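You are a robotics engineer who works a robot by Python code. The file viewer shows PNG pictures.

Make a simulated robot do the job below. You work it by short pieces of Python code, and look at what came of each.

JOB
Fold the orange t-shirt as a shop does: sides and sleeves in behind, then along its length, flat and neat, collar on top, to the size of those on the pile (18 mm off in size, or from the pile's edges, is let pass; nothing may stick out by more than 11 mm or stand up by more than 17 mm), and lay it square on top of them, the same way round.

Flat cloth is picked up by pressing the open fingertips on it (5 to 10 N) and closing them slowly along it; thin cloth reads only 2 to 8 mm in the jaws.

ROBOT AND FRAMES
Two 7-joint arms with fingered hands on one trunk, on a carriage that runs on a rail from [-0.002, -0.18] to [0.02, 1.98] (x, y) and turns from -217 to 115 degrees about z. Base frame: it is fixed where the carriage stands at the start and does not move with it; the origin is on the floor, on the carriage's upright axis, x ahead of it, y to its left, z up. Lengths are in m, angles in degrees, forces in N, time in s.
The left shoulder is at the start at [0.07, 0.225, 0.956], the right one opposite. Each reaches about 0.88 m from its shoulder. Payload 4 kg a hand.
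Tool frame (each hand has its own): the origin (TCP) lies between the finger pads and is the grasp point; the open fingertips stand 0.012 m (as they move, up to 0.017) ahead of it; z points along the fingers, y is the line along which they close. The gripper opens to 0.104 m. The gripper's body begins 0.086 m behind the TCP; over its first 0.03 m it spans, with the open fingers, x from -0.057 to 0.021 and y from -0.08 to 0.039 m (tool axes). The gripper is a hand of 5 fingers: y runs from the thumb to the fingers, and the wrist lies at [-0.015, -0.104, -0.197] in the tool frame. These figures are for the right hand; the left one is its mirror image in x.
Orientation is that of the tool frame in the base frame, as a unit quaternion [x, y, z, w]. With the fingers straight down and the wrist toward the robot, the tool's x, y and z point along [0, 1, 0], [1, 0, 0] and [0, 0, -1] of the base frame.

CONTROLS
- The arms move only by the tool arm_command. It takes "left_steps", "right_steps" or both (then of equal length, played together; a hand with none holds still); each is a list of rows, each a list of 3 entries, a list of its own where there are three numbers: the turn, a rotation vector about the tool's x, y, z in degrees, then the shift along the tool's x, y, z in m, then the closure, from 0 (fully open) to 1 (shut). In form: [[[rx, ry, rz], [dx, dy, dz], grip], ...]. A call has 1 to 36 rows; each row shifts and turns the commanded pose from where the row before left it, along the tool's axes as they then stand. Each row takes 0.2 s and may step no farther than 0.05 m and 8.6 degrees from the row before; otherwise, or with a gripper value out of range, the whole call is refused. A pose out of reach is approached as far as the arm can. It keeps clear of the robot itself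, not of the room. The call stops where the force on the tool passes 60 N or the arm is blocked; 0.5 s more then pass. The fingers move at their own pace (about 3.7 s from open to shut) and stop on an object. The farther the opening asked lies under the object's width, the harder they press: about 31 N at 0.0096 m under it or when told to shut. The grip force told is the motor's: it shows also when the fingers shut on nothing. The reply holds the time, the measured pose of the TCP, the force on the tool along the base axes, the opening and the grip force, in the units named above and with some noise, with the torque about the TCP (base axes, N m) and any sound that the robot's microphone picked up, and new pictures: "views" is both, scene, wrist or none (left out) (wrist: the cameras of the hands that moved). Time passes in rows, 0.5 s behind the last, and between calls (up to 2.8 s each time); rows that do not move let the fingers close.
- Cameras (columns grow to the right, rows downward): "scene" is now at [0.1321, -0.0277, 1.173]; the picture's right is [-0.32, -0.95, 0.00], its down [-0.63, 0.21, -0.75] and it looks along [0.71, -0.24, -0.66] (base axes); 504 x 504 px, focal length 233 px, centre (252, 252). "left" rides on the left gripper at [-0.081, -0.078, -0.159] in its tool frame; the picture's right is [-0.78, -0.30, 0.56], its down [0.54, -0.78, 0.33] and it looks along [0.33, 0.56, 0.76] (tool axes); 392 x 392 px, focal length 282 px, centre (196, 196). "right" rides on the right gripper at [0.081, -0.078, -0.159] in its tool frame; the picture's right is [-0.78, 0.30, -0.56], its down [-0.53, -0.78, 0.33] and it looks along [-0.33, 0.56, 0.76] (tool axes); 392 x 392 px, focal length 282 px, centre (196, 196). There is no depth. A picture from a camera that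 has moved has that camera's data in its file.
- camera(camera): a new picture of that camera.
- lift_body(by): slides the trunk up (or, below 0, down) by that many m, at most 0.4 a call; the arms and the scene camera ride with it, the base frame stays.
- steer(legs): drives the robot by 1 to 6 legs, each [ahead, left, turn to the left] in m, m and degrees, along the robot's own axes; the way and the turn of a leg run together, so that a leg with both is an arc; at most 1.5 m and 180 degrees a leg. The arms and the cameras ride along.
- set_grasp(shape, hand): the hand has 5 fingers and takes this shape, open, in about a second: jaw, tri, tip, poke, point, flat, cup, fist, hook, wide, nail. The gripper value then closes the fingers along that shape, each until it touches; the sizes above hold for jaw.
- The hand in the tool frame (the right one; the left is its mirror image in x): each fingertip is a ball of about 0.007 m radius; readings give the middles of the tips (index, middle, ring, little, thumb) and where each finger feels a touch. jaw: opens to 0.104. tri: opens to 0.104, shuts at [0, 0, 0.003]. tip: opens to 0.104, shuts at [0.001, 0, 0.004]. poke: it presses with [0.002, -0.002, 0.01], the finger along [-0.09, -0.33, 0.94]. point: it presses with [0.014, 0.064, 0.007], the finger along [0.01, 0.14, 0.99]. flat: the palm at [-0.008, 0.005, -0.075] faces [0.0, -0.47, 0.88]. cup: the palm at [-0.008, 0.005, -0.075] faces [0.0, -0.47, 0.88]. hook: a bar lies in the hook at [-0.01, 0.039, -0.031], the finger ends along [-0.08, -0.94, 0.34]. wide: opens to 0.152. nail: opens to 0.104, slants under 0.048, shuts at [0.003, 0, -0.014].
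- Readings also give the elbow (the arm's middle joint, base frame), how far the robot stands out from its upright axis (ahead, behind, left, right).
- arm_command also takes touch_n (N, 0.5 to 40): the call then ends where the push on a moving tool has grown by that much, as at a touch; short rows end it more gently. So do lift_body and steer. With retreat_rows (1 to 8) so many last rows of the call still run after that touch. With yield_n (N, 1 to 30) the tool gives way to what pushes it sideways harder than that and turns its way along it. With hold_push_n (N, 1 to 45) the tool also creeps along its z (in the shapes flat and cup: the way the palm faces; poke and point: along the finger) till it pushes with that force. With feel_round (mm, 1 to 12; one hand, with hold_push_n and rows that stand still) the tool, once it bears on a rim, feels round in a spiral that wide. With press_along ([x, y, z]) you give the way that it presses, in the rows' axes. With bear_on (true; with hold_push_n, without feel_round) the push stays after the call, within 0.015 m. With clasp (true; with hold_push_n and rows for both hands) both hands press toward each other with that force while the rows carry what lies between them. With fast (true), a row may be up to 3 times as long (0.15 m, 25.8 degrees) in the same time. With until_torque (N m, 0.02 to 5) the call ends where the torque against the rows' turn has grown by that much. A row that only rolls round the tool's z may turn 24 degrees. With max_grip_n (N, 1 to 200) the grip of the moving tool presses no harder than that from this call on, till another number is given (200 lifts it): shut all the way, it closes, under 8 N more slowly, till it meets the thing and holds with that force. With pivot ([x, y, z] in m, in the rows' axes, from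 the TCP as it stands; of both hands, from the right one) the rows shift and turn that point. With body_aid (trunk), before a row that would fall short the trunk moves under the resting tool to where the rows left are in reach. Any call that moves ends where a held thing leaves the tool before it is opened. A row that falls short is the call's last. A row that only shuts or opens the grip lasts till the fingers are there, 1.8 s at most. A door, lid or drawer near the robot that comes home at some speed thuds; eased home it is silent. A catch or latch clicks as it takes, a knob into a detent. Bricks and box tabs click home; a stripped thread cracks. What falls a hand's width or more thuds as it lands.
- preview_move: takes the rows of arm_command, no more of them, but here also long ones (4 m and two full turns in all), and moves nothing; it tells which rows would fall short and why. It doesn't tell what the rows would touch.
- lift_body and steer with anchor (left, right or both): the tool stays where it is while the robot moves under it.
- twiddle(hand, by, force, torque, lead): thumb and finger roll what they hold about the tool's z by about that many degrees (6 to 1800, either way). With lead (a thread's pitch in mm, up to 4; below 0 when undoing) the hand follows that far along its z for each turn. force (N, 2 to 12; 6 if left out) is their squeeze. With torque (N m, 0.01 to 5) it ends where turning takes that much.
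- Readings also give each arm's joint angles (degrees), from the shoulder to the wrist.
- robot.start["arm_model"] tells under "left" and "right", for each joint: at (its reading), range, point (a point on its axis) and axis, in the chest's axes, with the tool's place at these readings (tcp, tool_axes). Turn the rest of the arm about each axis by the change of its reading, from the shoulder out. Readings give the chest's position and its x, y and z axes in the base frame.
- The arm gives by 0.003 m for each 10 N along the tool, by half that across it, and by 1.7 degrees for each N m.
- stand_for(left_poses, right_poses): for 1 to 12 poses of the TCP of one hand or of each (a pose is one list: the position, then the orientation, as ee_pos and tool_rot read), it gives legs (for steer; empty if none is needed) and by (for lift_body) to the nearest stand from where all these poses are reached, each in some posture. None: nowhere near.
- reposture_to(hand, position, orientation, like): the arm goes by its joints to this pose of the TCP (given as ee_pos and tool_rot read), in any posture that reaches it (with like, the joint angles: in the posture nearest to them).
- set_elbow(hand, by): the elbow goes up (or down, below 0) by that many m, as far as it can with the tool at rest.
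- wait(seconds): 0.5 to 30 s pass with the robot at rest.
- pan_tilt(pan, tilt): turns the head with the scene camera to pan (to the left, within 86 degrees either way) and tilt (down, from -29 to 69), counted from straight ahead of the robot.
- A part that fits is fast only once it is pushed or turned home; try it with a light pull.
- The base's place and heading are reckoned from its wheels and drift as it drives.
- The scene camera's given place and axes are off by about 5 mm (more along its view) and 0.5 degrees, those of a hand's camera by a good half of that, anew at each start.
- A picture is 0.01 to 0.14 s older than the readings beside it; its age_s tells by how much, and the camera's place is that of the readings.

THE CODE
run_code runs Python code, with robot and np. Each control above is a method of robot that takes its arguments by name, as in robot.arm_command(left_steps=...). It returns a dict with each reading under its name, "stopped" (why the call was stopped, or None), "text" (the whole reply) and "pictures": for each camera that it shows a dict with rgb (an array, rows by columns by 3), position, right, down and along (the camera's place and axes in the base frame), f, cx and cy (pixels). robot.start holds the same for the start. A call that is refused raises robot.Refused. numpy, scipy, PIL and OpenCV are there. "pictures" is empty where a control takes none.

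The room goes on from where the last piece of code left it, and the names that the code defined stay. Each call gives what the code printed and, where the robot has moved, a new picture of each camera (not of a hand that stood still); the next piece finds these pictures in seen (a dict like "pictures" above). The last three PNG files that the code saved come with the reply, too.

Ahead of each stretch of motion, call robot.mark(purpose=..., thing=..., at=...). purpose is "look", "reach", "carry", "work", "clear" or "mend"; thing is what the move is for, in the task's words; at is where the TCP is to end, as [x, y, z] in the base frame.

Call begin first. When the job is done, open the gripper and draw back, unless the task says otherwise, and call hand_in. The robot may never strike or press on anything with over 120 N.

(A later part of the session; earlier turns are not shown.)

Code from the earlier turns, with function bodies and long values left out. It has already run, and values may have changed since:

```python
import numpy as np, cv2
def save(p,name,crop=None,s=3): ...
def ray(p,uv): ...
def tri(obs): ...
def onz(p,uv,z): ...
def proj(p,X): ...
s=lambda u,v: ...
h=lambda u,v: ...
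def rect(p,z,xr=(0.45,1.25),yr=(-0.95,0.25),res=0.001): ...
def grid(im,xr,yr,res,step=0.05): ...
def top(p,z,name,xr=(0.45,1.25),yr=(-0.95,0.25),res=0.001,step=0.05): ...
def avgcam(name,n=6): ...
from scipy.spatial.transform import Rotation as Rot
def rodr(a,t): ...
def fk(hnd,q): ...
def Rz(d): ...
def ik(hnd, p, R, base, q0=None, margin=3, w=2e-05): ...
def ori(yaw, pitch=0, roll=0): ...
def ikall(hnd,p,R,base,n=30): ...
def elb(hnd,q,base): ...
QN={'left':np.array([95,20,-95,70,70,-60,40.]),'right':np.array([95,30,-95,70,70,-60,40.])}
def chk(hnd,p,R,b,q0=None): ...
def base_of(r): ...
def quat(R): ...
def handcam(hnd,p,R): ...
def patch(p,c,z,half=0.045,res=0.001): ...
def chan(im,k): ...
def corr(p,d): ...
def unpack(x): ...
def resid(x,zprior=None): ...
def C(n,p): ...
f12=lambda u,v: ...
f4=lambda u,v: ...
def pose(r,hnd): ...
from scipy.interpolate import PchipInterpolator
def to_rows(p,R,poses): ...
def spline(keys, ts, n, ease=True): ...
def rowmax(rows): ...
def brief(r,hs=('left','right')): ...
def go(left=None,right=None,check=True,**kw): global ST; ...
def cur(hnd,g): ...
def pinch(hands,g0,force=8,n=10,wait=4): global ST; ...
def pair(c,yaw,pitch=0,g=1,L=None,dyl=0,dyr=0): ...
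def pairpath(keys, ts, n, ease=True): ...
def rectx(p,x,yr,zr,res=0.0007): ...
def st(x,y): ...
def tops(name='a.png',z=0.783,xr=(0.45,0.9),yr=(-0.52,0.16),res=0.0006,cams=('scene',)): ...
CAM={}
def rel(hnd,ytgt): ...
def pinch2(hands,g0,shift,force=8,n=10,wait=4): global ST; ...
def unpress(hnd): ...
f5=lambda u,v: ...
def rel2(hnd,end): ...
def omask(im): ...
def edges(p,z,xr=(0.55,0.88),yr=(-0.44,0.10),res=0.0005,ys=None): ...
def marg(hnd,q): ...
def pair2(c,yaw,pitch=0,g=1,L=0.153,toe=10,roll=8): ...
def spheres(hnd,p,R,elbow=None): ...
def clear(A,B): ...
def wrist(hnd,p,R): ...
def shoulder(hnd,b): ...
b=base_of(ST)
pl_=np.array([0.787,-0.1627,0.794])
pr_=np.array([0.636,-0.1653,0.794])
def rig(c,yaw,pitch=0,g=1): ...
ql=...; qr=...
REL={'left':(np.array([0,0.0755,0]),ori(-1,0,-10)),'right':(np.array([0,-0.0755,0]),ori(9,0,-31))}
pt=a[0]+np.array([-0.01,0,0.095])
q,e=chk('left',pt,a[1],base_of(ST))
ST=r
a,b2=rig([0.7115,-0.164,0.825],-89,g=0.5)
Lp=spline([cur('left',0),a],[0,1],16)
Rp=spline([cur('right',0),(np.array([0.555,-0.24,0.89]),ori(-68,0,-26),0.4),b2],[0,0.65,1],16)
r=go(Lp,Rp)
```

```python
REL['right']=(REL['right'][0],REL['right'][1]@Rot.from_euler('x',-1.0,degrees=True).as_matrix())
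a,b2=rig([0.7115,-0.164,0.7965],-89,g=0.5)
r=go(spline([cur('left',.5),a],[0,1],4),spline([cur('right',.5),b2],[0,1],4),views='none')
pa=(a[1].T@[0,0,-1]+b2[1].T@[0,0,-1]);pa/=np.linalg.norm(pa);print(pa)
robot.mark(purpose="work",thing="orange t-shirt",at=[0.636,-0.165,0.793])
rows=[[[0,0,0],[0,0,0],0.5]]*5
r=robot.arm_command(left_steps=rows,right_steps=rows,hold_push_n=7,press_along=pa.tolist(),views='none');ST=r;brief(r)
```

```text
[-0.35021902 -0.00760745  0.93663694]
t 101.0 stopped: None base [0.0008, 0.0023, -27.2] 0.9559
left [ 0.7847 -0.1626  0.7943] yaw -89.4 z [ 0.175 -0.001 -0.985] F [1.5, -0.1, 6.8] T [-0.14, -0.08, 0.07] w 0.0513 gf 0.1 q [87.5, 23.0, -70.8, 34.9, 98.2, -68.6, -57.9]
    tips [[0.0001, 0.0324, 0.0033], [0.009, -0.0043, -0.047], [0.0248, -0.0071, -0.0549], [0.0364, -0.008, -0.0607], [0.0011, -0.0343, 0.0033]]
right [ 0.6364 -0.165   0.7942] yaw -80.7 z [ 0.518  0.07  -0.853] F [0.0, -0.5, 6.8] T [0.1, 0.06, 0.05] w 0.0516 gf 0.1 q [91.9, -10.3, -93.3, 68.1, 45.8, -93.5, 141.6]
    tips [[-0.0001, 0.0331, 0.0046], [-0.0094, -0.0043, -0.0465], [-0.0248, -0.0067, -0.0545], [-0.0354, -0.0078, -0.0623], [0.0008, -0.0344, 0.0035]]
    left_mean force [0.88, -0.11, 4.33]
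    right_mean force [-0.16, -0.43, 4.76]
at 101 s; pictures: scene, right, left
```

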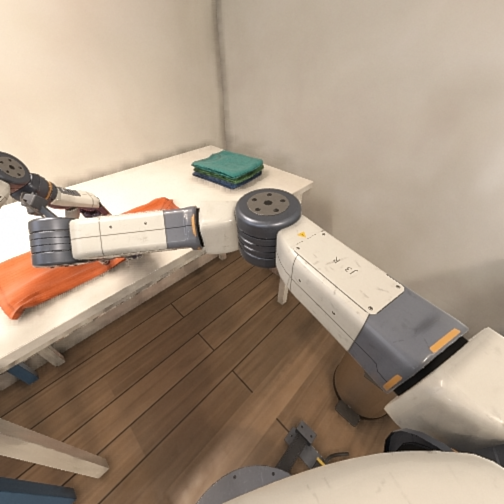

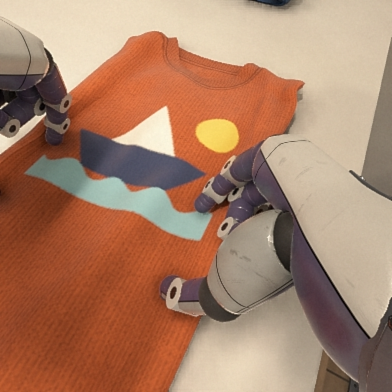

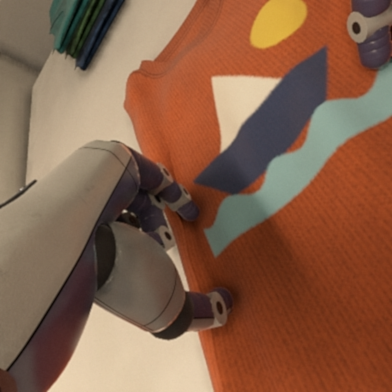

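```python
def crow(rx): return [[[rx,0,0],[0,0,0],0.5],[[0,0,0],[0,0,0],0.5]]+[[[0,0,0],[0,0,0],float(g)] for g in np.linspace(0.5,1,11)[1:]]+[[[0,0,0],[0,0,0],1.0]]
r=robot.arm_command(left_steps=crow(-0.45),right_steps=crow(0.35),hold_push_n=7.5,press_along=pa.tolist(),views='both');ST=r;brief(r)
tops(cams=('scene','left','right'),z=0.79,xr=(0.56,0.86),yr=(-0.44,0.10),res=0.0005)
```

```text
t 106.4 stopped: None base [0.0008, 0.0023, -27.2] 0.9559
left [ 0.7824 -0.1621  0.793 ] yaw -89.9 z [ 0.177 -0.01  -0.984] F [-1.9, 0.0, 6.9] T [-0.01, 0.01, 0.0] w 0.012 gf 31.2 q [86.9, 23.7, -70.4, 36.4, 98.2, -68.4, -57.9]
    tips [[-0.0004, 0.0106, 0.002], [0.0082, -0.0018, -0.059], [0.0254, -0.0044, -0.0657], [0.0367, -0.0057, -0.0698], [-0.0003, -0.0062, 0.0011]]
right [ 0.6368 -0.1649  0.7925] yaw -80.8 z [ 0.514  0.068 -0.855] F [0.4, 0.2, 7.9] T [-0.05, -0.01, 0.0] w 0.0087 gf 31.2 q [91.7, -10.6, -93.3, 67.5, 45.7, -93.5, 141.2]
    tips [[0.0, 0.0104, 0.0026], [-0.0085, -0.0023, -0.0574], [-0.0244, -0.0074, -0.0641], [-0.0373, -0.006, -0.0707], [0.0018, -0.0069, 0.0025]]
    left_mean force [-0.41, -0.06, 7.12]
    right_mean force [0.26, 0.06, 7.28]
at 107 s; pictures: scene, right, left, a.png, b.png, c.png
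```

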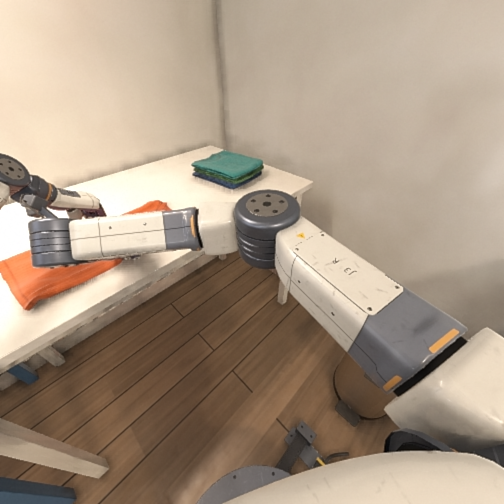

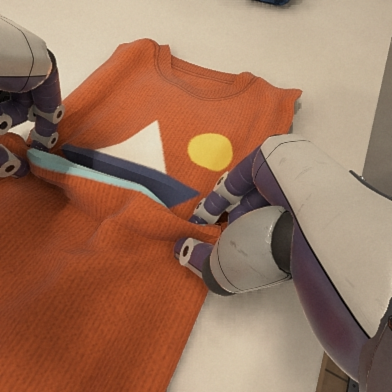

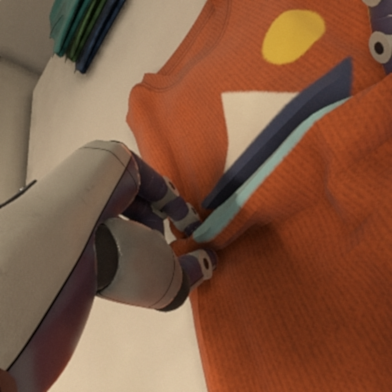

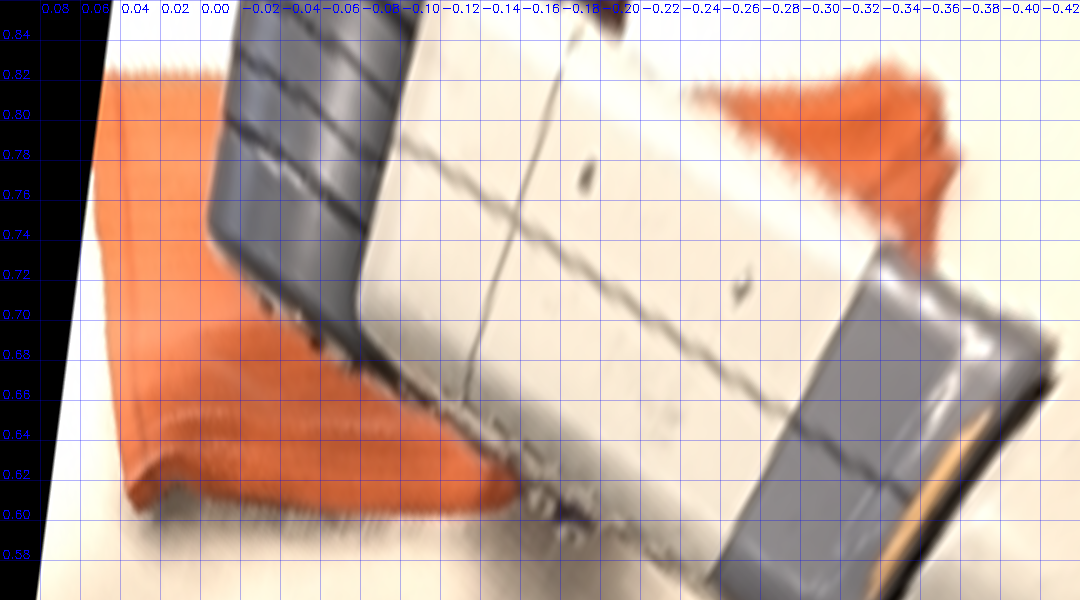

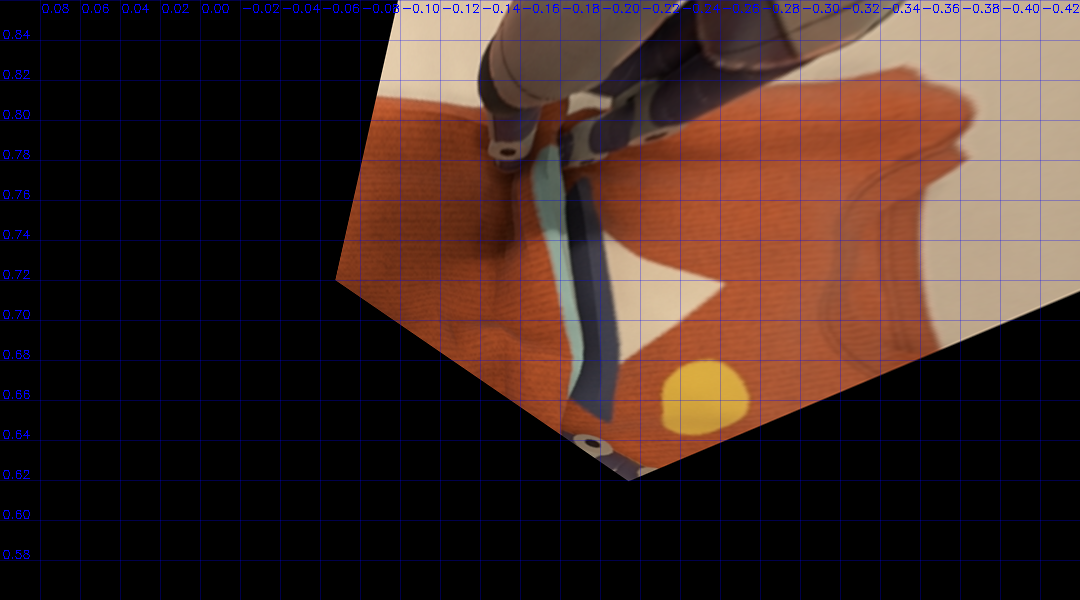

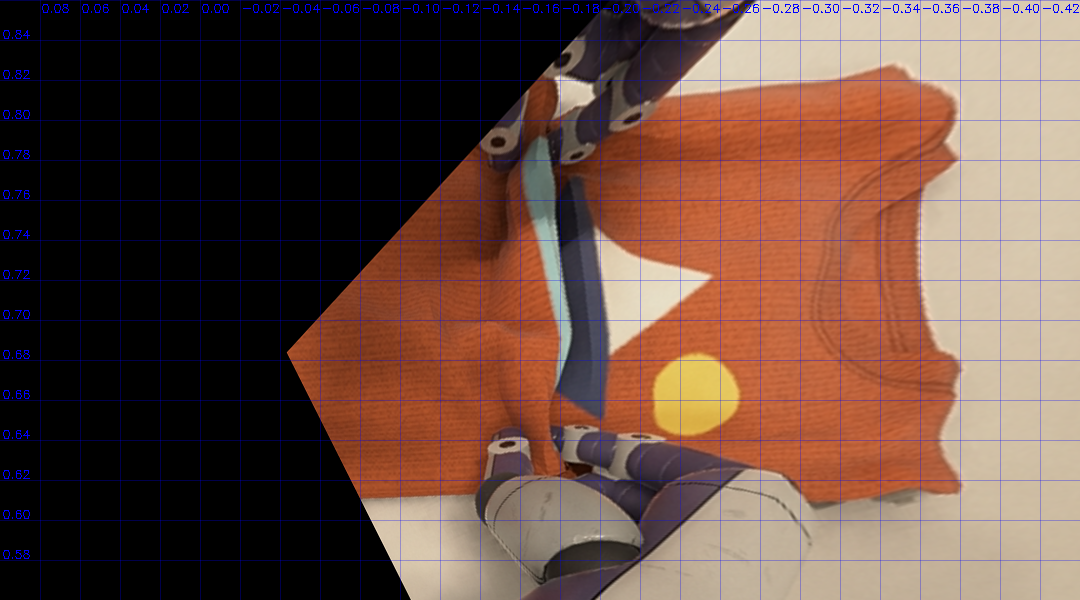

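```python
for hnd in ('left','right'):
    p,R=pose(ST,hnd);ST[hnd+'_ee_pos']=(p+0.0007*ST[hnd+'_wrist_force'][2]*(R@pa)).tolist()
REL={'left':(np.array([0,0.075,0]),ori(-1,0,-10)),'right':(np.array([0,-0.075,0]),ori(8.5,0,-31)@Rot.from_euler('x',-0.9,degrees=True).as_matrix())}
def rigpath(keys,ts,n,ease=True,g=1):
    u=np.linspace(0,1,n+1)[1:]
    if ease: u=0.5*u+0.5*(3*u**2-2*u**3)
    K=PchipInterpolator(ts,np.array(keys,float))(u)
    ps=[rig(k[:3],k[3],k[4],g) for k in K]
    return [x[0] for x in ps],[x[1] for x in ps]
Lp,Rp=rigpath([[0.7105,-0.1635,0.789,-89,0],[0.703,-0.164,0.90,-89,0],[0.665,-0.17,1.025,-87,0],[0.63,-0.2,1.058,-60,3],[0.615,-0.25,1.06,-27.2,10]],[0,0.27,0.56,0.78,1],30)
print(rowmax(to_rows(*pose(ST,'left'),Lp)),rowmax(to_rows(*pose(ST,'right'),Rp)))
robot.mark(purpose="work",thing="orange t-shirt",at=Rp[-1][0].round(3).tolist())
r=go(Lp,Rp);brief(r)
CAM['scene']=C('scene',avgcam('scene',4));save(CAM['scene'],'a.png',(60,60,300,300),4)
```

```text
(np.float64(6.1), np.float64(0.0211)) (np.float64(6.1), np.float64(0.0212))
t 114.0 stopped: None base [0.0007, 0.0024, -27.2] 0.9558
left [ 0.6538 -0.1847  1.0583] yaw -28.4 z [ 0.229  0.078 -0.97 ] F [-0.3, -0.2, -0.3] T [-0.01, -0.03, 0.01] w 0.0111 gf 30.8 q [118.1, 25.1, -84.7, 75.1, 69.3, -88.6, 43.8]
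    tips [[-0.0015, 0.0101, 0.0023], [0.0082, -0.0018, -0.059], [0.0254, -0.0044, -0.0657], [0.0367, -0.0057, -0.0698], [0.0033, -0.0063, 0.0002]]
right [ 0.5833 -0.3186  1.0596] yaw -18.7 z [ 0.304  0.422 -0.854] F [0.0, 0.3, 0.0] T [-0.05, 0.03, -0.01] w 0.0081 gf 30.8 q [107.5, 26.6, -73.8, 75.3, 86.1, -63.6, 52.5]
    tips [[0.0, 0.0104, 0.0026], [-0.0085, -0.0023, -0.0574], [-0.0254, -0.0039, -0.066], [-0.0374, -0.0056, -0.0714], [0.0052, -0.0066, 0.0027]]
at 114 s; pictures: scene, right, left, a.png
```

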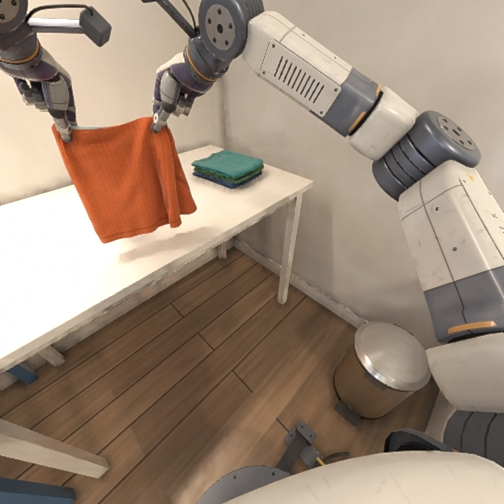

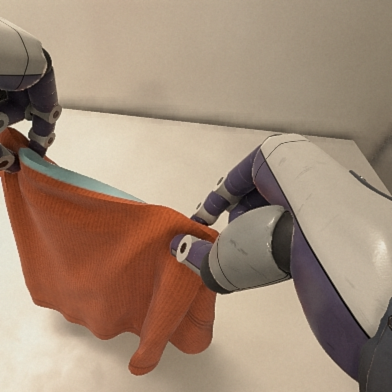

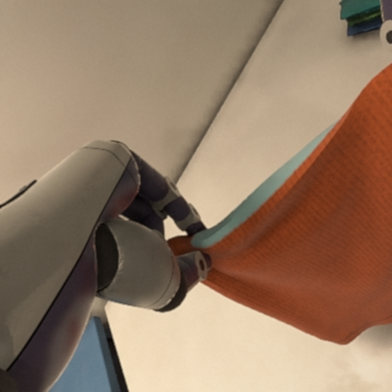

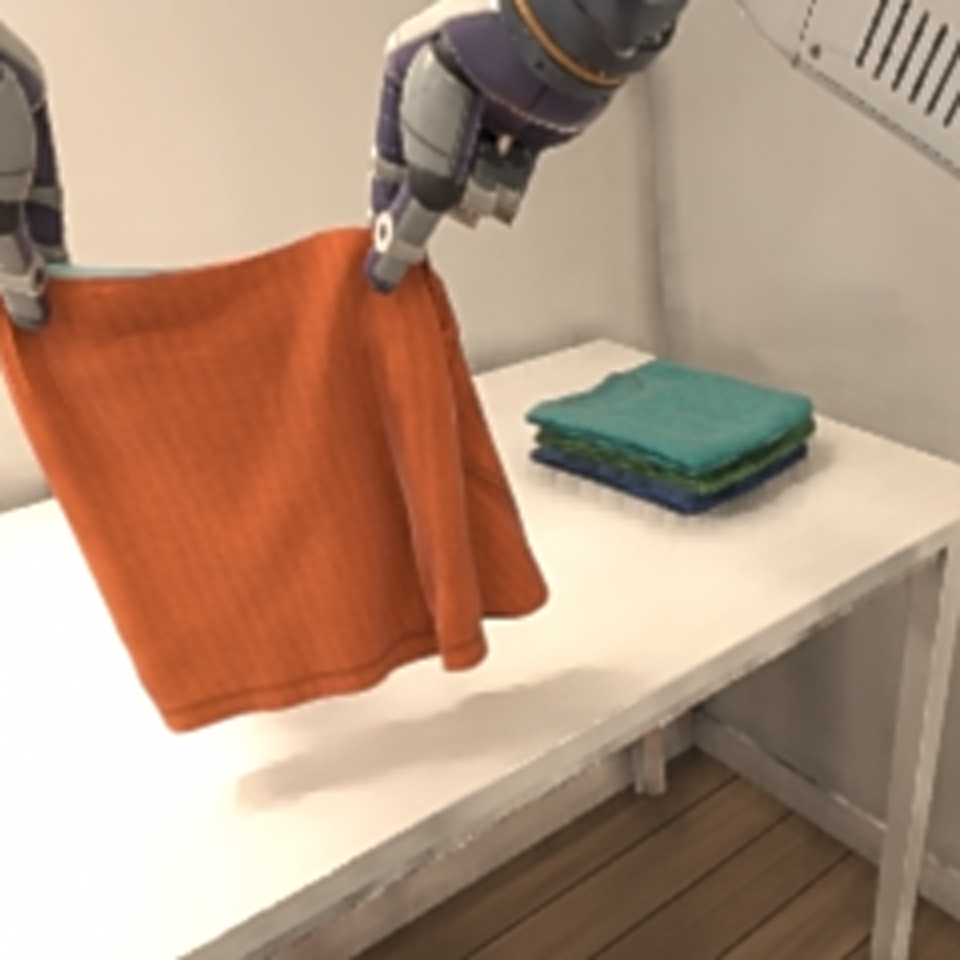

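```python
for n in ('scene','left','right'): CAM[n]=C(n,avgcam(n,6))
save(CAM['scene'],'a.png',(40,100,220,260),7);save(CAM['right'],'b.png',(0,110,260,392),4);save(CAM['left'],'c.png',(140,50,392,360),4)
```

```text
at 115 s; pictures: a.png, b.png, c.png
```

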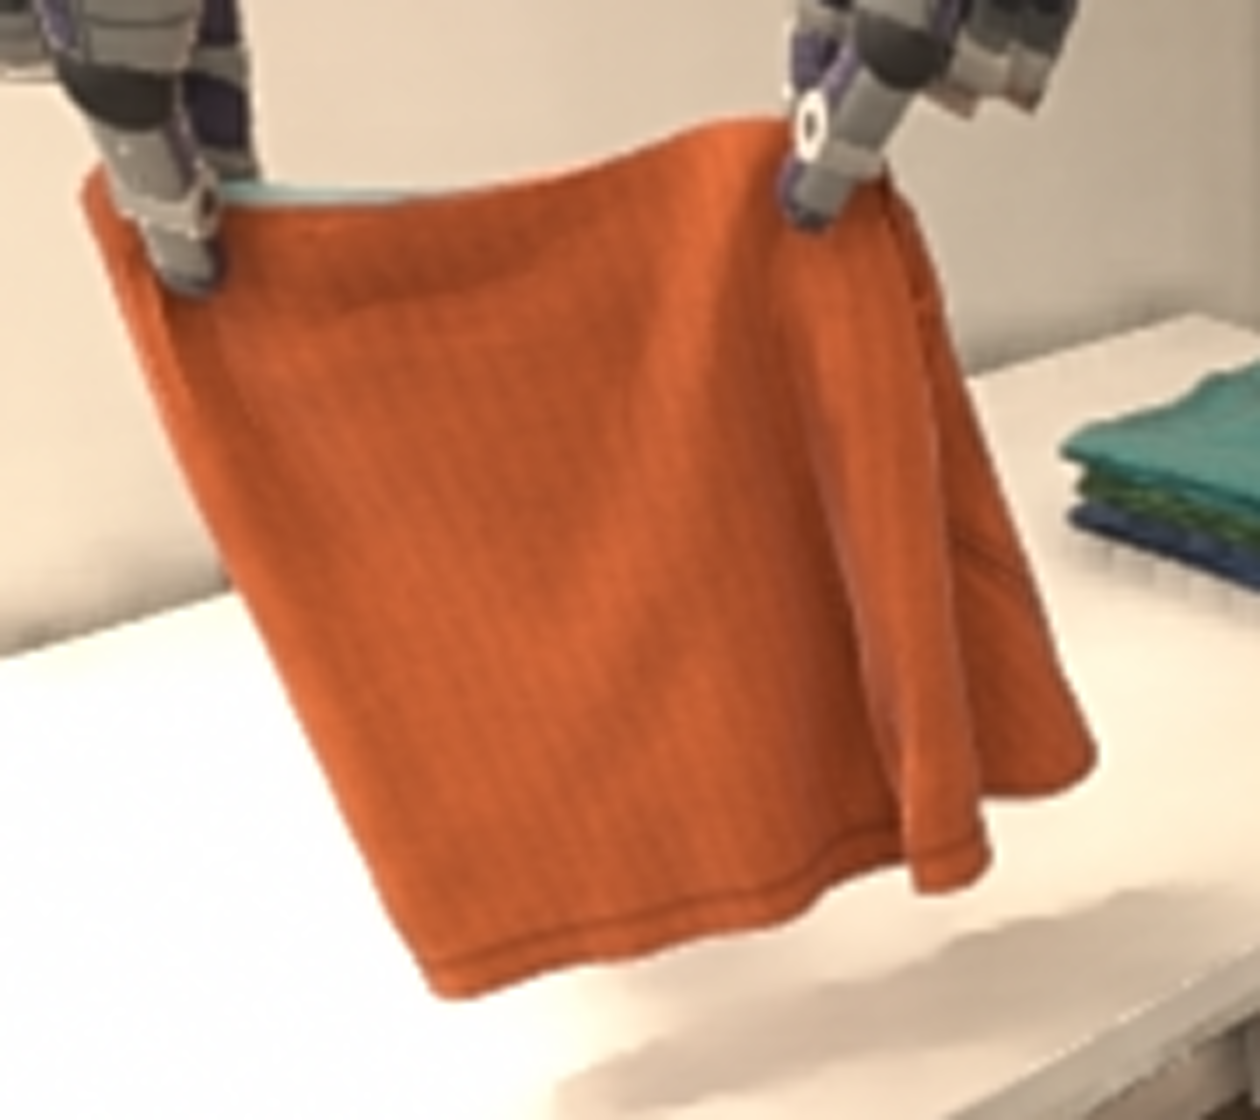

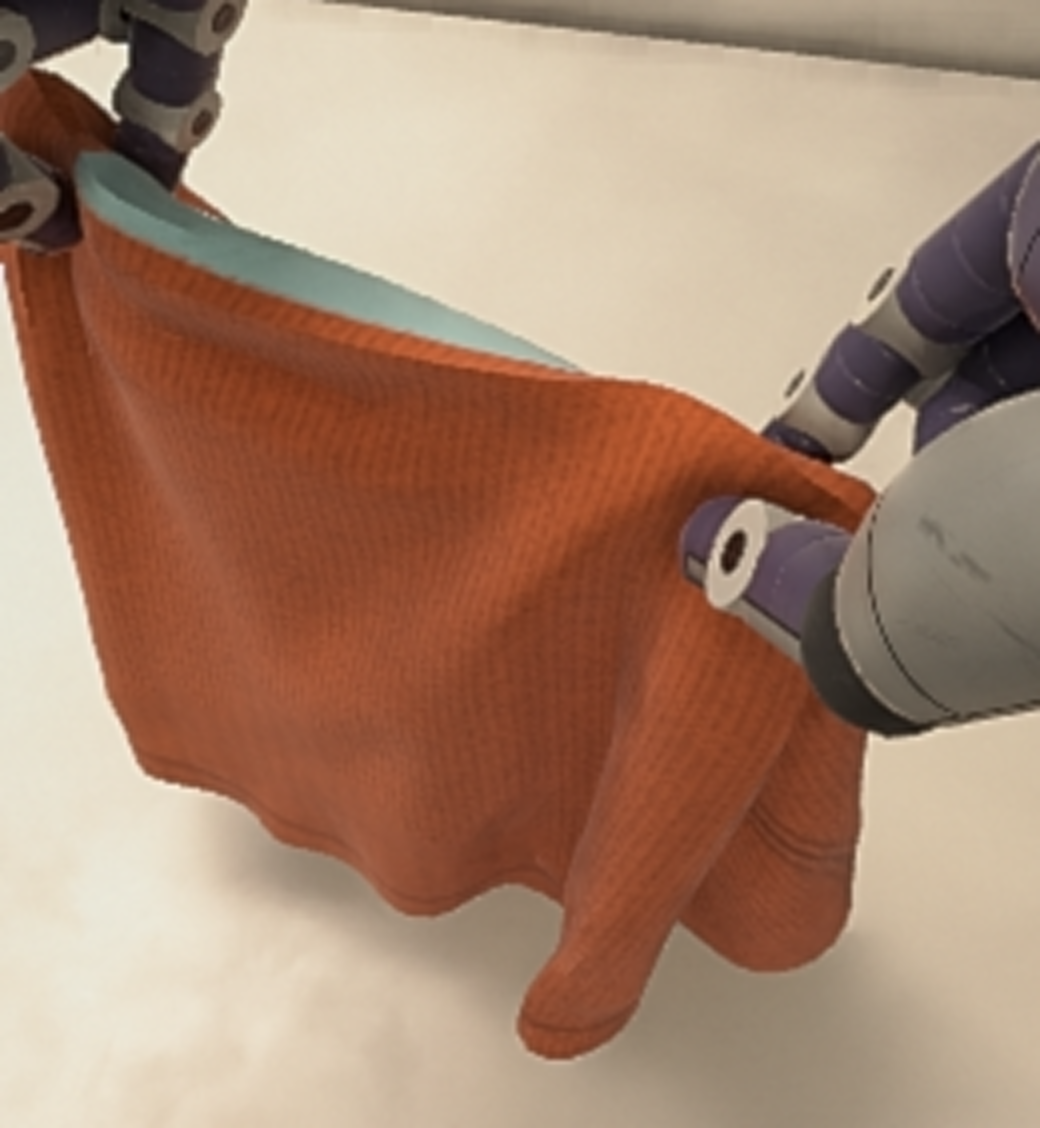

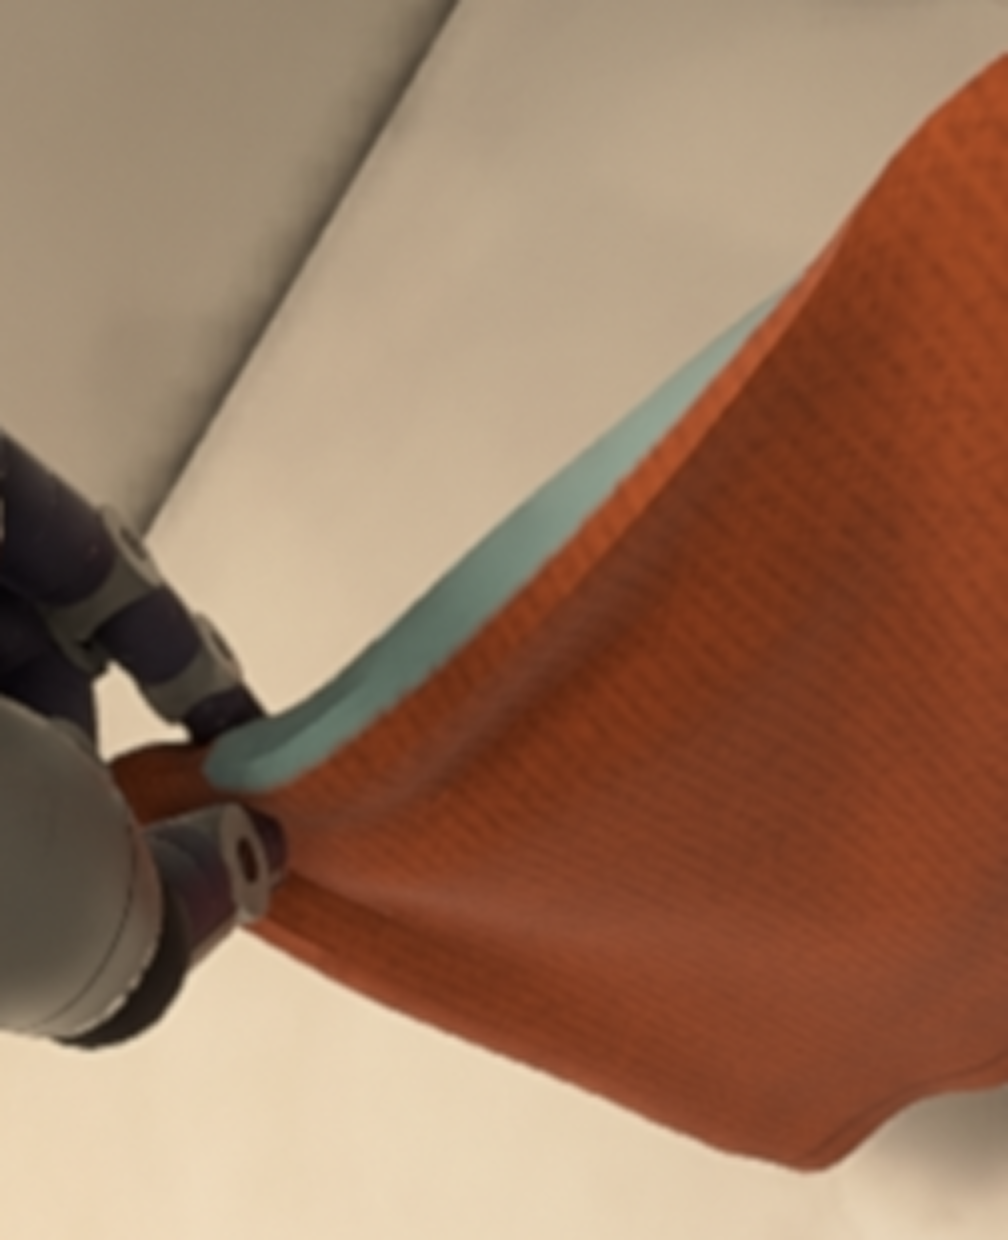

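```python
robot.mark(purpose="work",thing="orange t-shirt",at=[0.58,-0.23,0.81])
m=np.radians(-13.6);dy=-0.178
r=robot.steer(legs=[[dy*np.sin(m),dy*np.cos(m),27.2]]);ST=r;brief(r)
def rigstate():
    pl,Rl=pose(ST,'left');pr,Rr=pose(ST,'right');c=(pl+pr)/2;d=pl-pr
    return c,np.degrees(np.arctan2(d[1],d[0]))-90,np.linalg.norm(d)
c,yw,dd=rigstate();print(c,yw,dd)
keys=[[*c,yw,10],[0.80,-0.16,1.055,0,33],[0.862,-0.175,1.022,0,42],[0.80,-0.168,0.965,0,42],[0.73,-0.16,0.895,0,38],[0.655,-0.155,0.84,0,30],[0.583,-0.155,0.815,0,22]]
Lp,Rp=rigpath(keys,[0,0.14,0.28,0.46,0.64,0.82,1],36)
a={'left_steps':to_rows(*pose(ST,'left'),Lp),'right_steps':to_rows(*pose(ST,'right'),Rp)}
print(rowmax(a['left_steps']),robot.preview_move(**a)['text'])
```

```text
t 117.1 stopped: None base [-0.0001, -0.174, -0.5] 0.9558
left [ 0.6646 -0.0399  1.059 ] yaw -0.8 z [ 0.168  0.174 -0.97 ] F [-0.2, -0.9, -0.5] T [0.04, -0.07, 0.05] w 0.0096 gf 31.2 q [118.2, 24.9, -84.8, 74.9, 69.1, -88.8, 44.1]
    tips [[-0.0028, 0.0085, 0.0017], [0.0082, -0.0018, -0.059], [0.0254, -0.0044, -0.0657], [0.0367, -0.0057, -0.0698], [0.0065, -0.0055, -0.0002]]
right [ 0.6625 -0.191   1.0599] yaw 8.3 z [ 0.08   0.515 -0.853] F [-0.1, 0.5, -0.2] T [-0.06, 0.01, 0.0] w 0.0078 gf 31.2 q [107.5, 26.5, -73.9, 75.4, 86.0, -63.6, 52.6]
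    tips [[0.0007, 0.0088, 0.0029], [-0.0085, -0.0023, -0.0574], [-0.0254, -0.0039, -0.066], [-0.0374, -0.0056, -0.0714], [0.0061, -0.0065, 0.0012]]
[ 0.66355 -0.11545  1.05945] -0.7962501054444715 0.15111727234171482
(np.float64(3.7), np.float64(0.0229)) every row is in reach
left fingertips at the last pose, as now bent (base frame): [[0.592, -0.082, 0.816], [0.559, -0.083, 0.869], [0.553, -0.067, 0.877], [0.55, -0.056, 0.883], [0.577, -0.074, 0.813]]
right fingertips at the last pose, as now bent (base frame): [[0.591, -0.227, 0.816], [0.567, -0.267, 0.858], [0.569, -0.286, 0.857], [0.571, -0.299, 0.855], [0.576, -0.225, 0.814]]
at 117 s; pictures: scene, right, left
```

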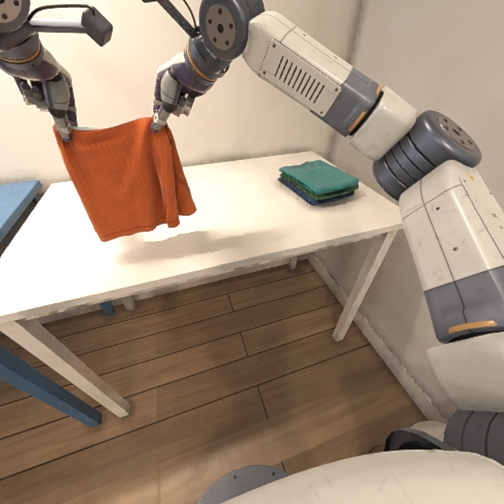

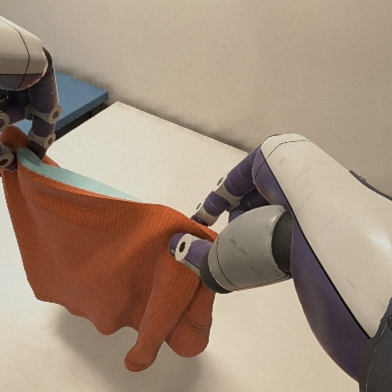

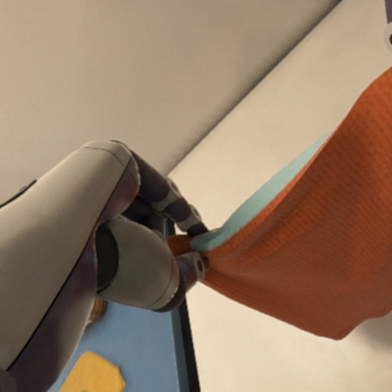

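```python
keys=[[*c,yw,10],[0.80,-0.16,1.055,0,33],[0.865,-0.178,1.022,0,42],[0.80,-0.170,0.985,0,42],[0.73,-0.161,0.932,0,38],[0.655,-0.155,0.866,0,30],[0.58,-0.155,0.812,0,20]]
Lp,Rp=rigpath(keys,[0,0.14,0.28,0.44,0.61,0.8,1],36)
for hnd,P_ in (('left',Lp),('right',Rp)):
    W=spheres(hnd,P_[-1][0],P_[-1][1]);print((W[:,2]-W[:,3]).min())
r=go(Lp,Rp,max_grip_n=12);brief(r)
XR=(0.5,0.9);YR=(-0.38,0.06)
tops(cams=('scene','left','right'),z=0.795,xr=XR,yr=YR,res=0.0005)
```

```text
0.7907409584399632
0.7904615273264879
t 126.4 stopped: None base [-0.0002, -0.1744, -0.5] 0.9555
left [ 0.5799 -0.0804  0.8126] yaw -1.1 z [ 0.336  0.173 -0.926] F [0.0, -0.5, -0.2] T [0.01, -0.05, 0.03] w 0.0066 gf 11.8 q [98.4, 33.0, -98.1, 117.8, 37.1, -89.2, 85.5]
    tips [[-0.0016, 0.0099, 0.0023], [0.0082, -0.0018, -0.059], [0.0254, -0.0044, -0.0657], [0.0367, -0.0057, -0.0698], [0.0065, -0.0073, 0.0014]]
right [ 0.58   -0.2313  0.8116] yaw 8.4 z [ 0.24   0.511 -0.825] F [0.5, -0.1, 0.3] T [-0.01, 0.05, 0.05] w 0.0036 gf 11.2 q [68.3, 47.3, -68.4, 117.5, 39.7, -49.4, 73.9]
    tips [[0.003, 0.0093, 0.0038], [-0.0086, -0.0029, -0.0592], [-0.0254, -0.0039, -0.066], [-0.0374, -0.0056, -0.0714], [0.0019, -0.0069, 0.003]]
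at 127 s; pictures: scene, right, left, a.png, b.png, c.png
```

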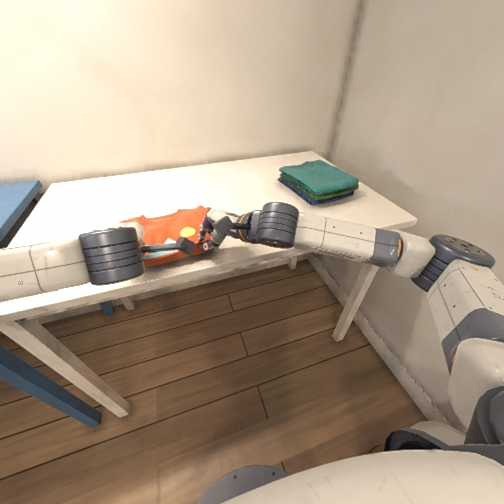

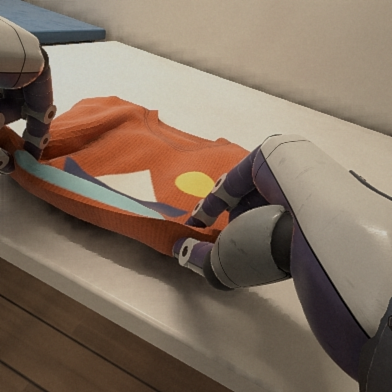

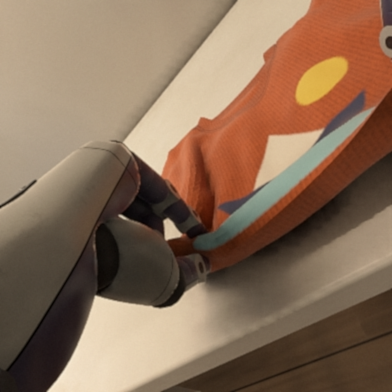

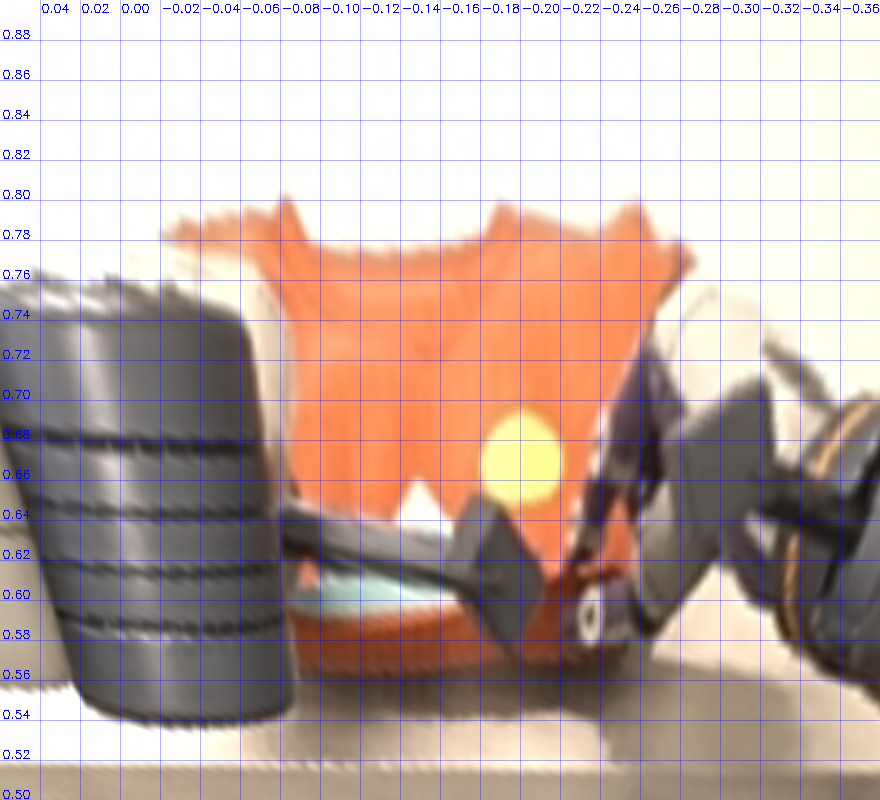

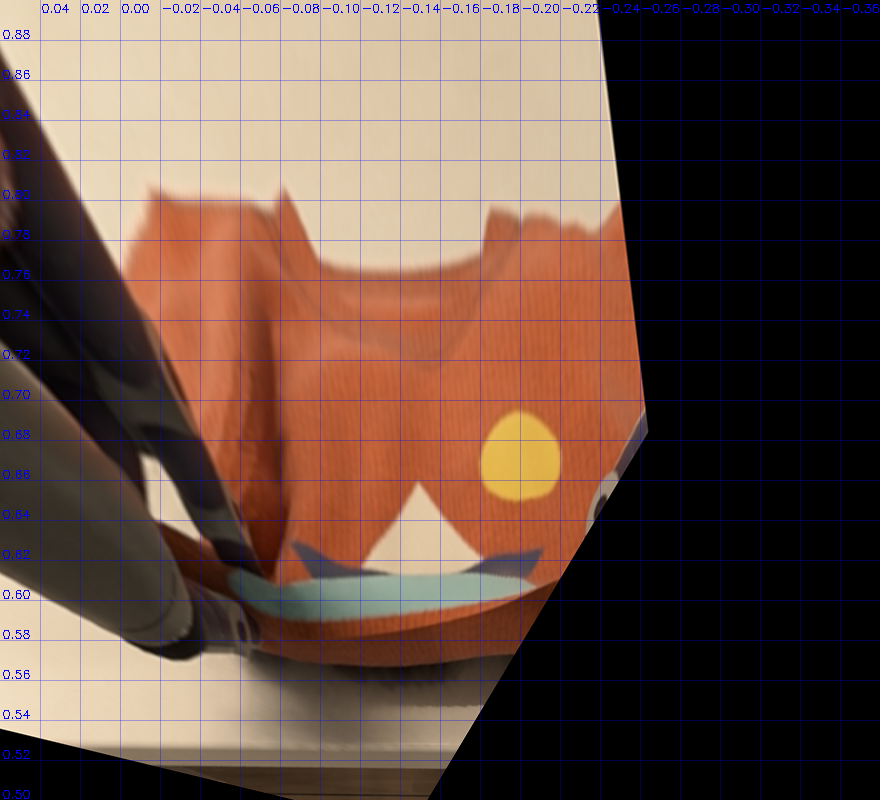

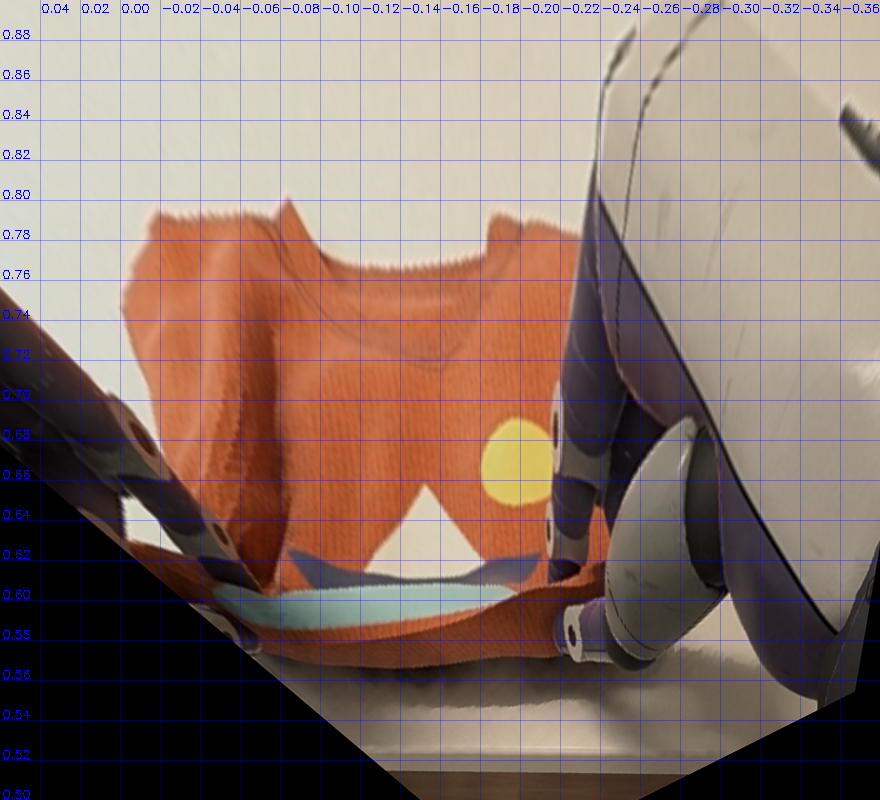

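```python
for n in ('scene','left','right'): CAM[n]=C(n,avgcam(n,6))
save(CAM['scene'],'a.png',(105,190,245,275),10);save(CAM['right'],'b.png',(0,70,280,290),5);save(CAM['left'],'c.png',(140,0,392,290),4)
```

```text
at 127 s; pictures: a.png, b.png, c.png
```

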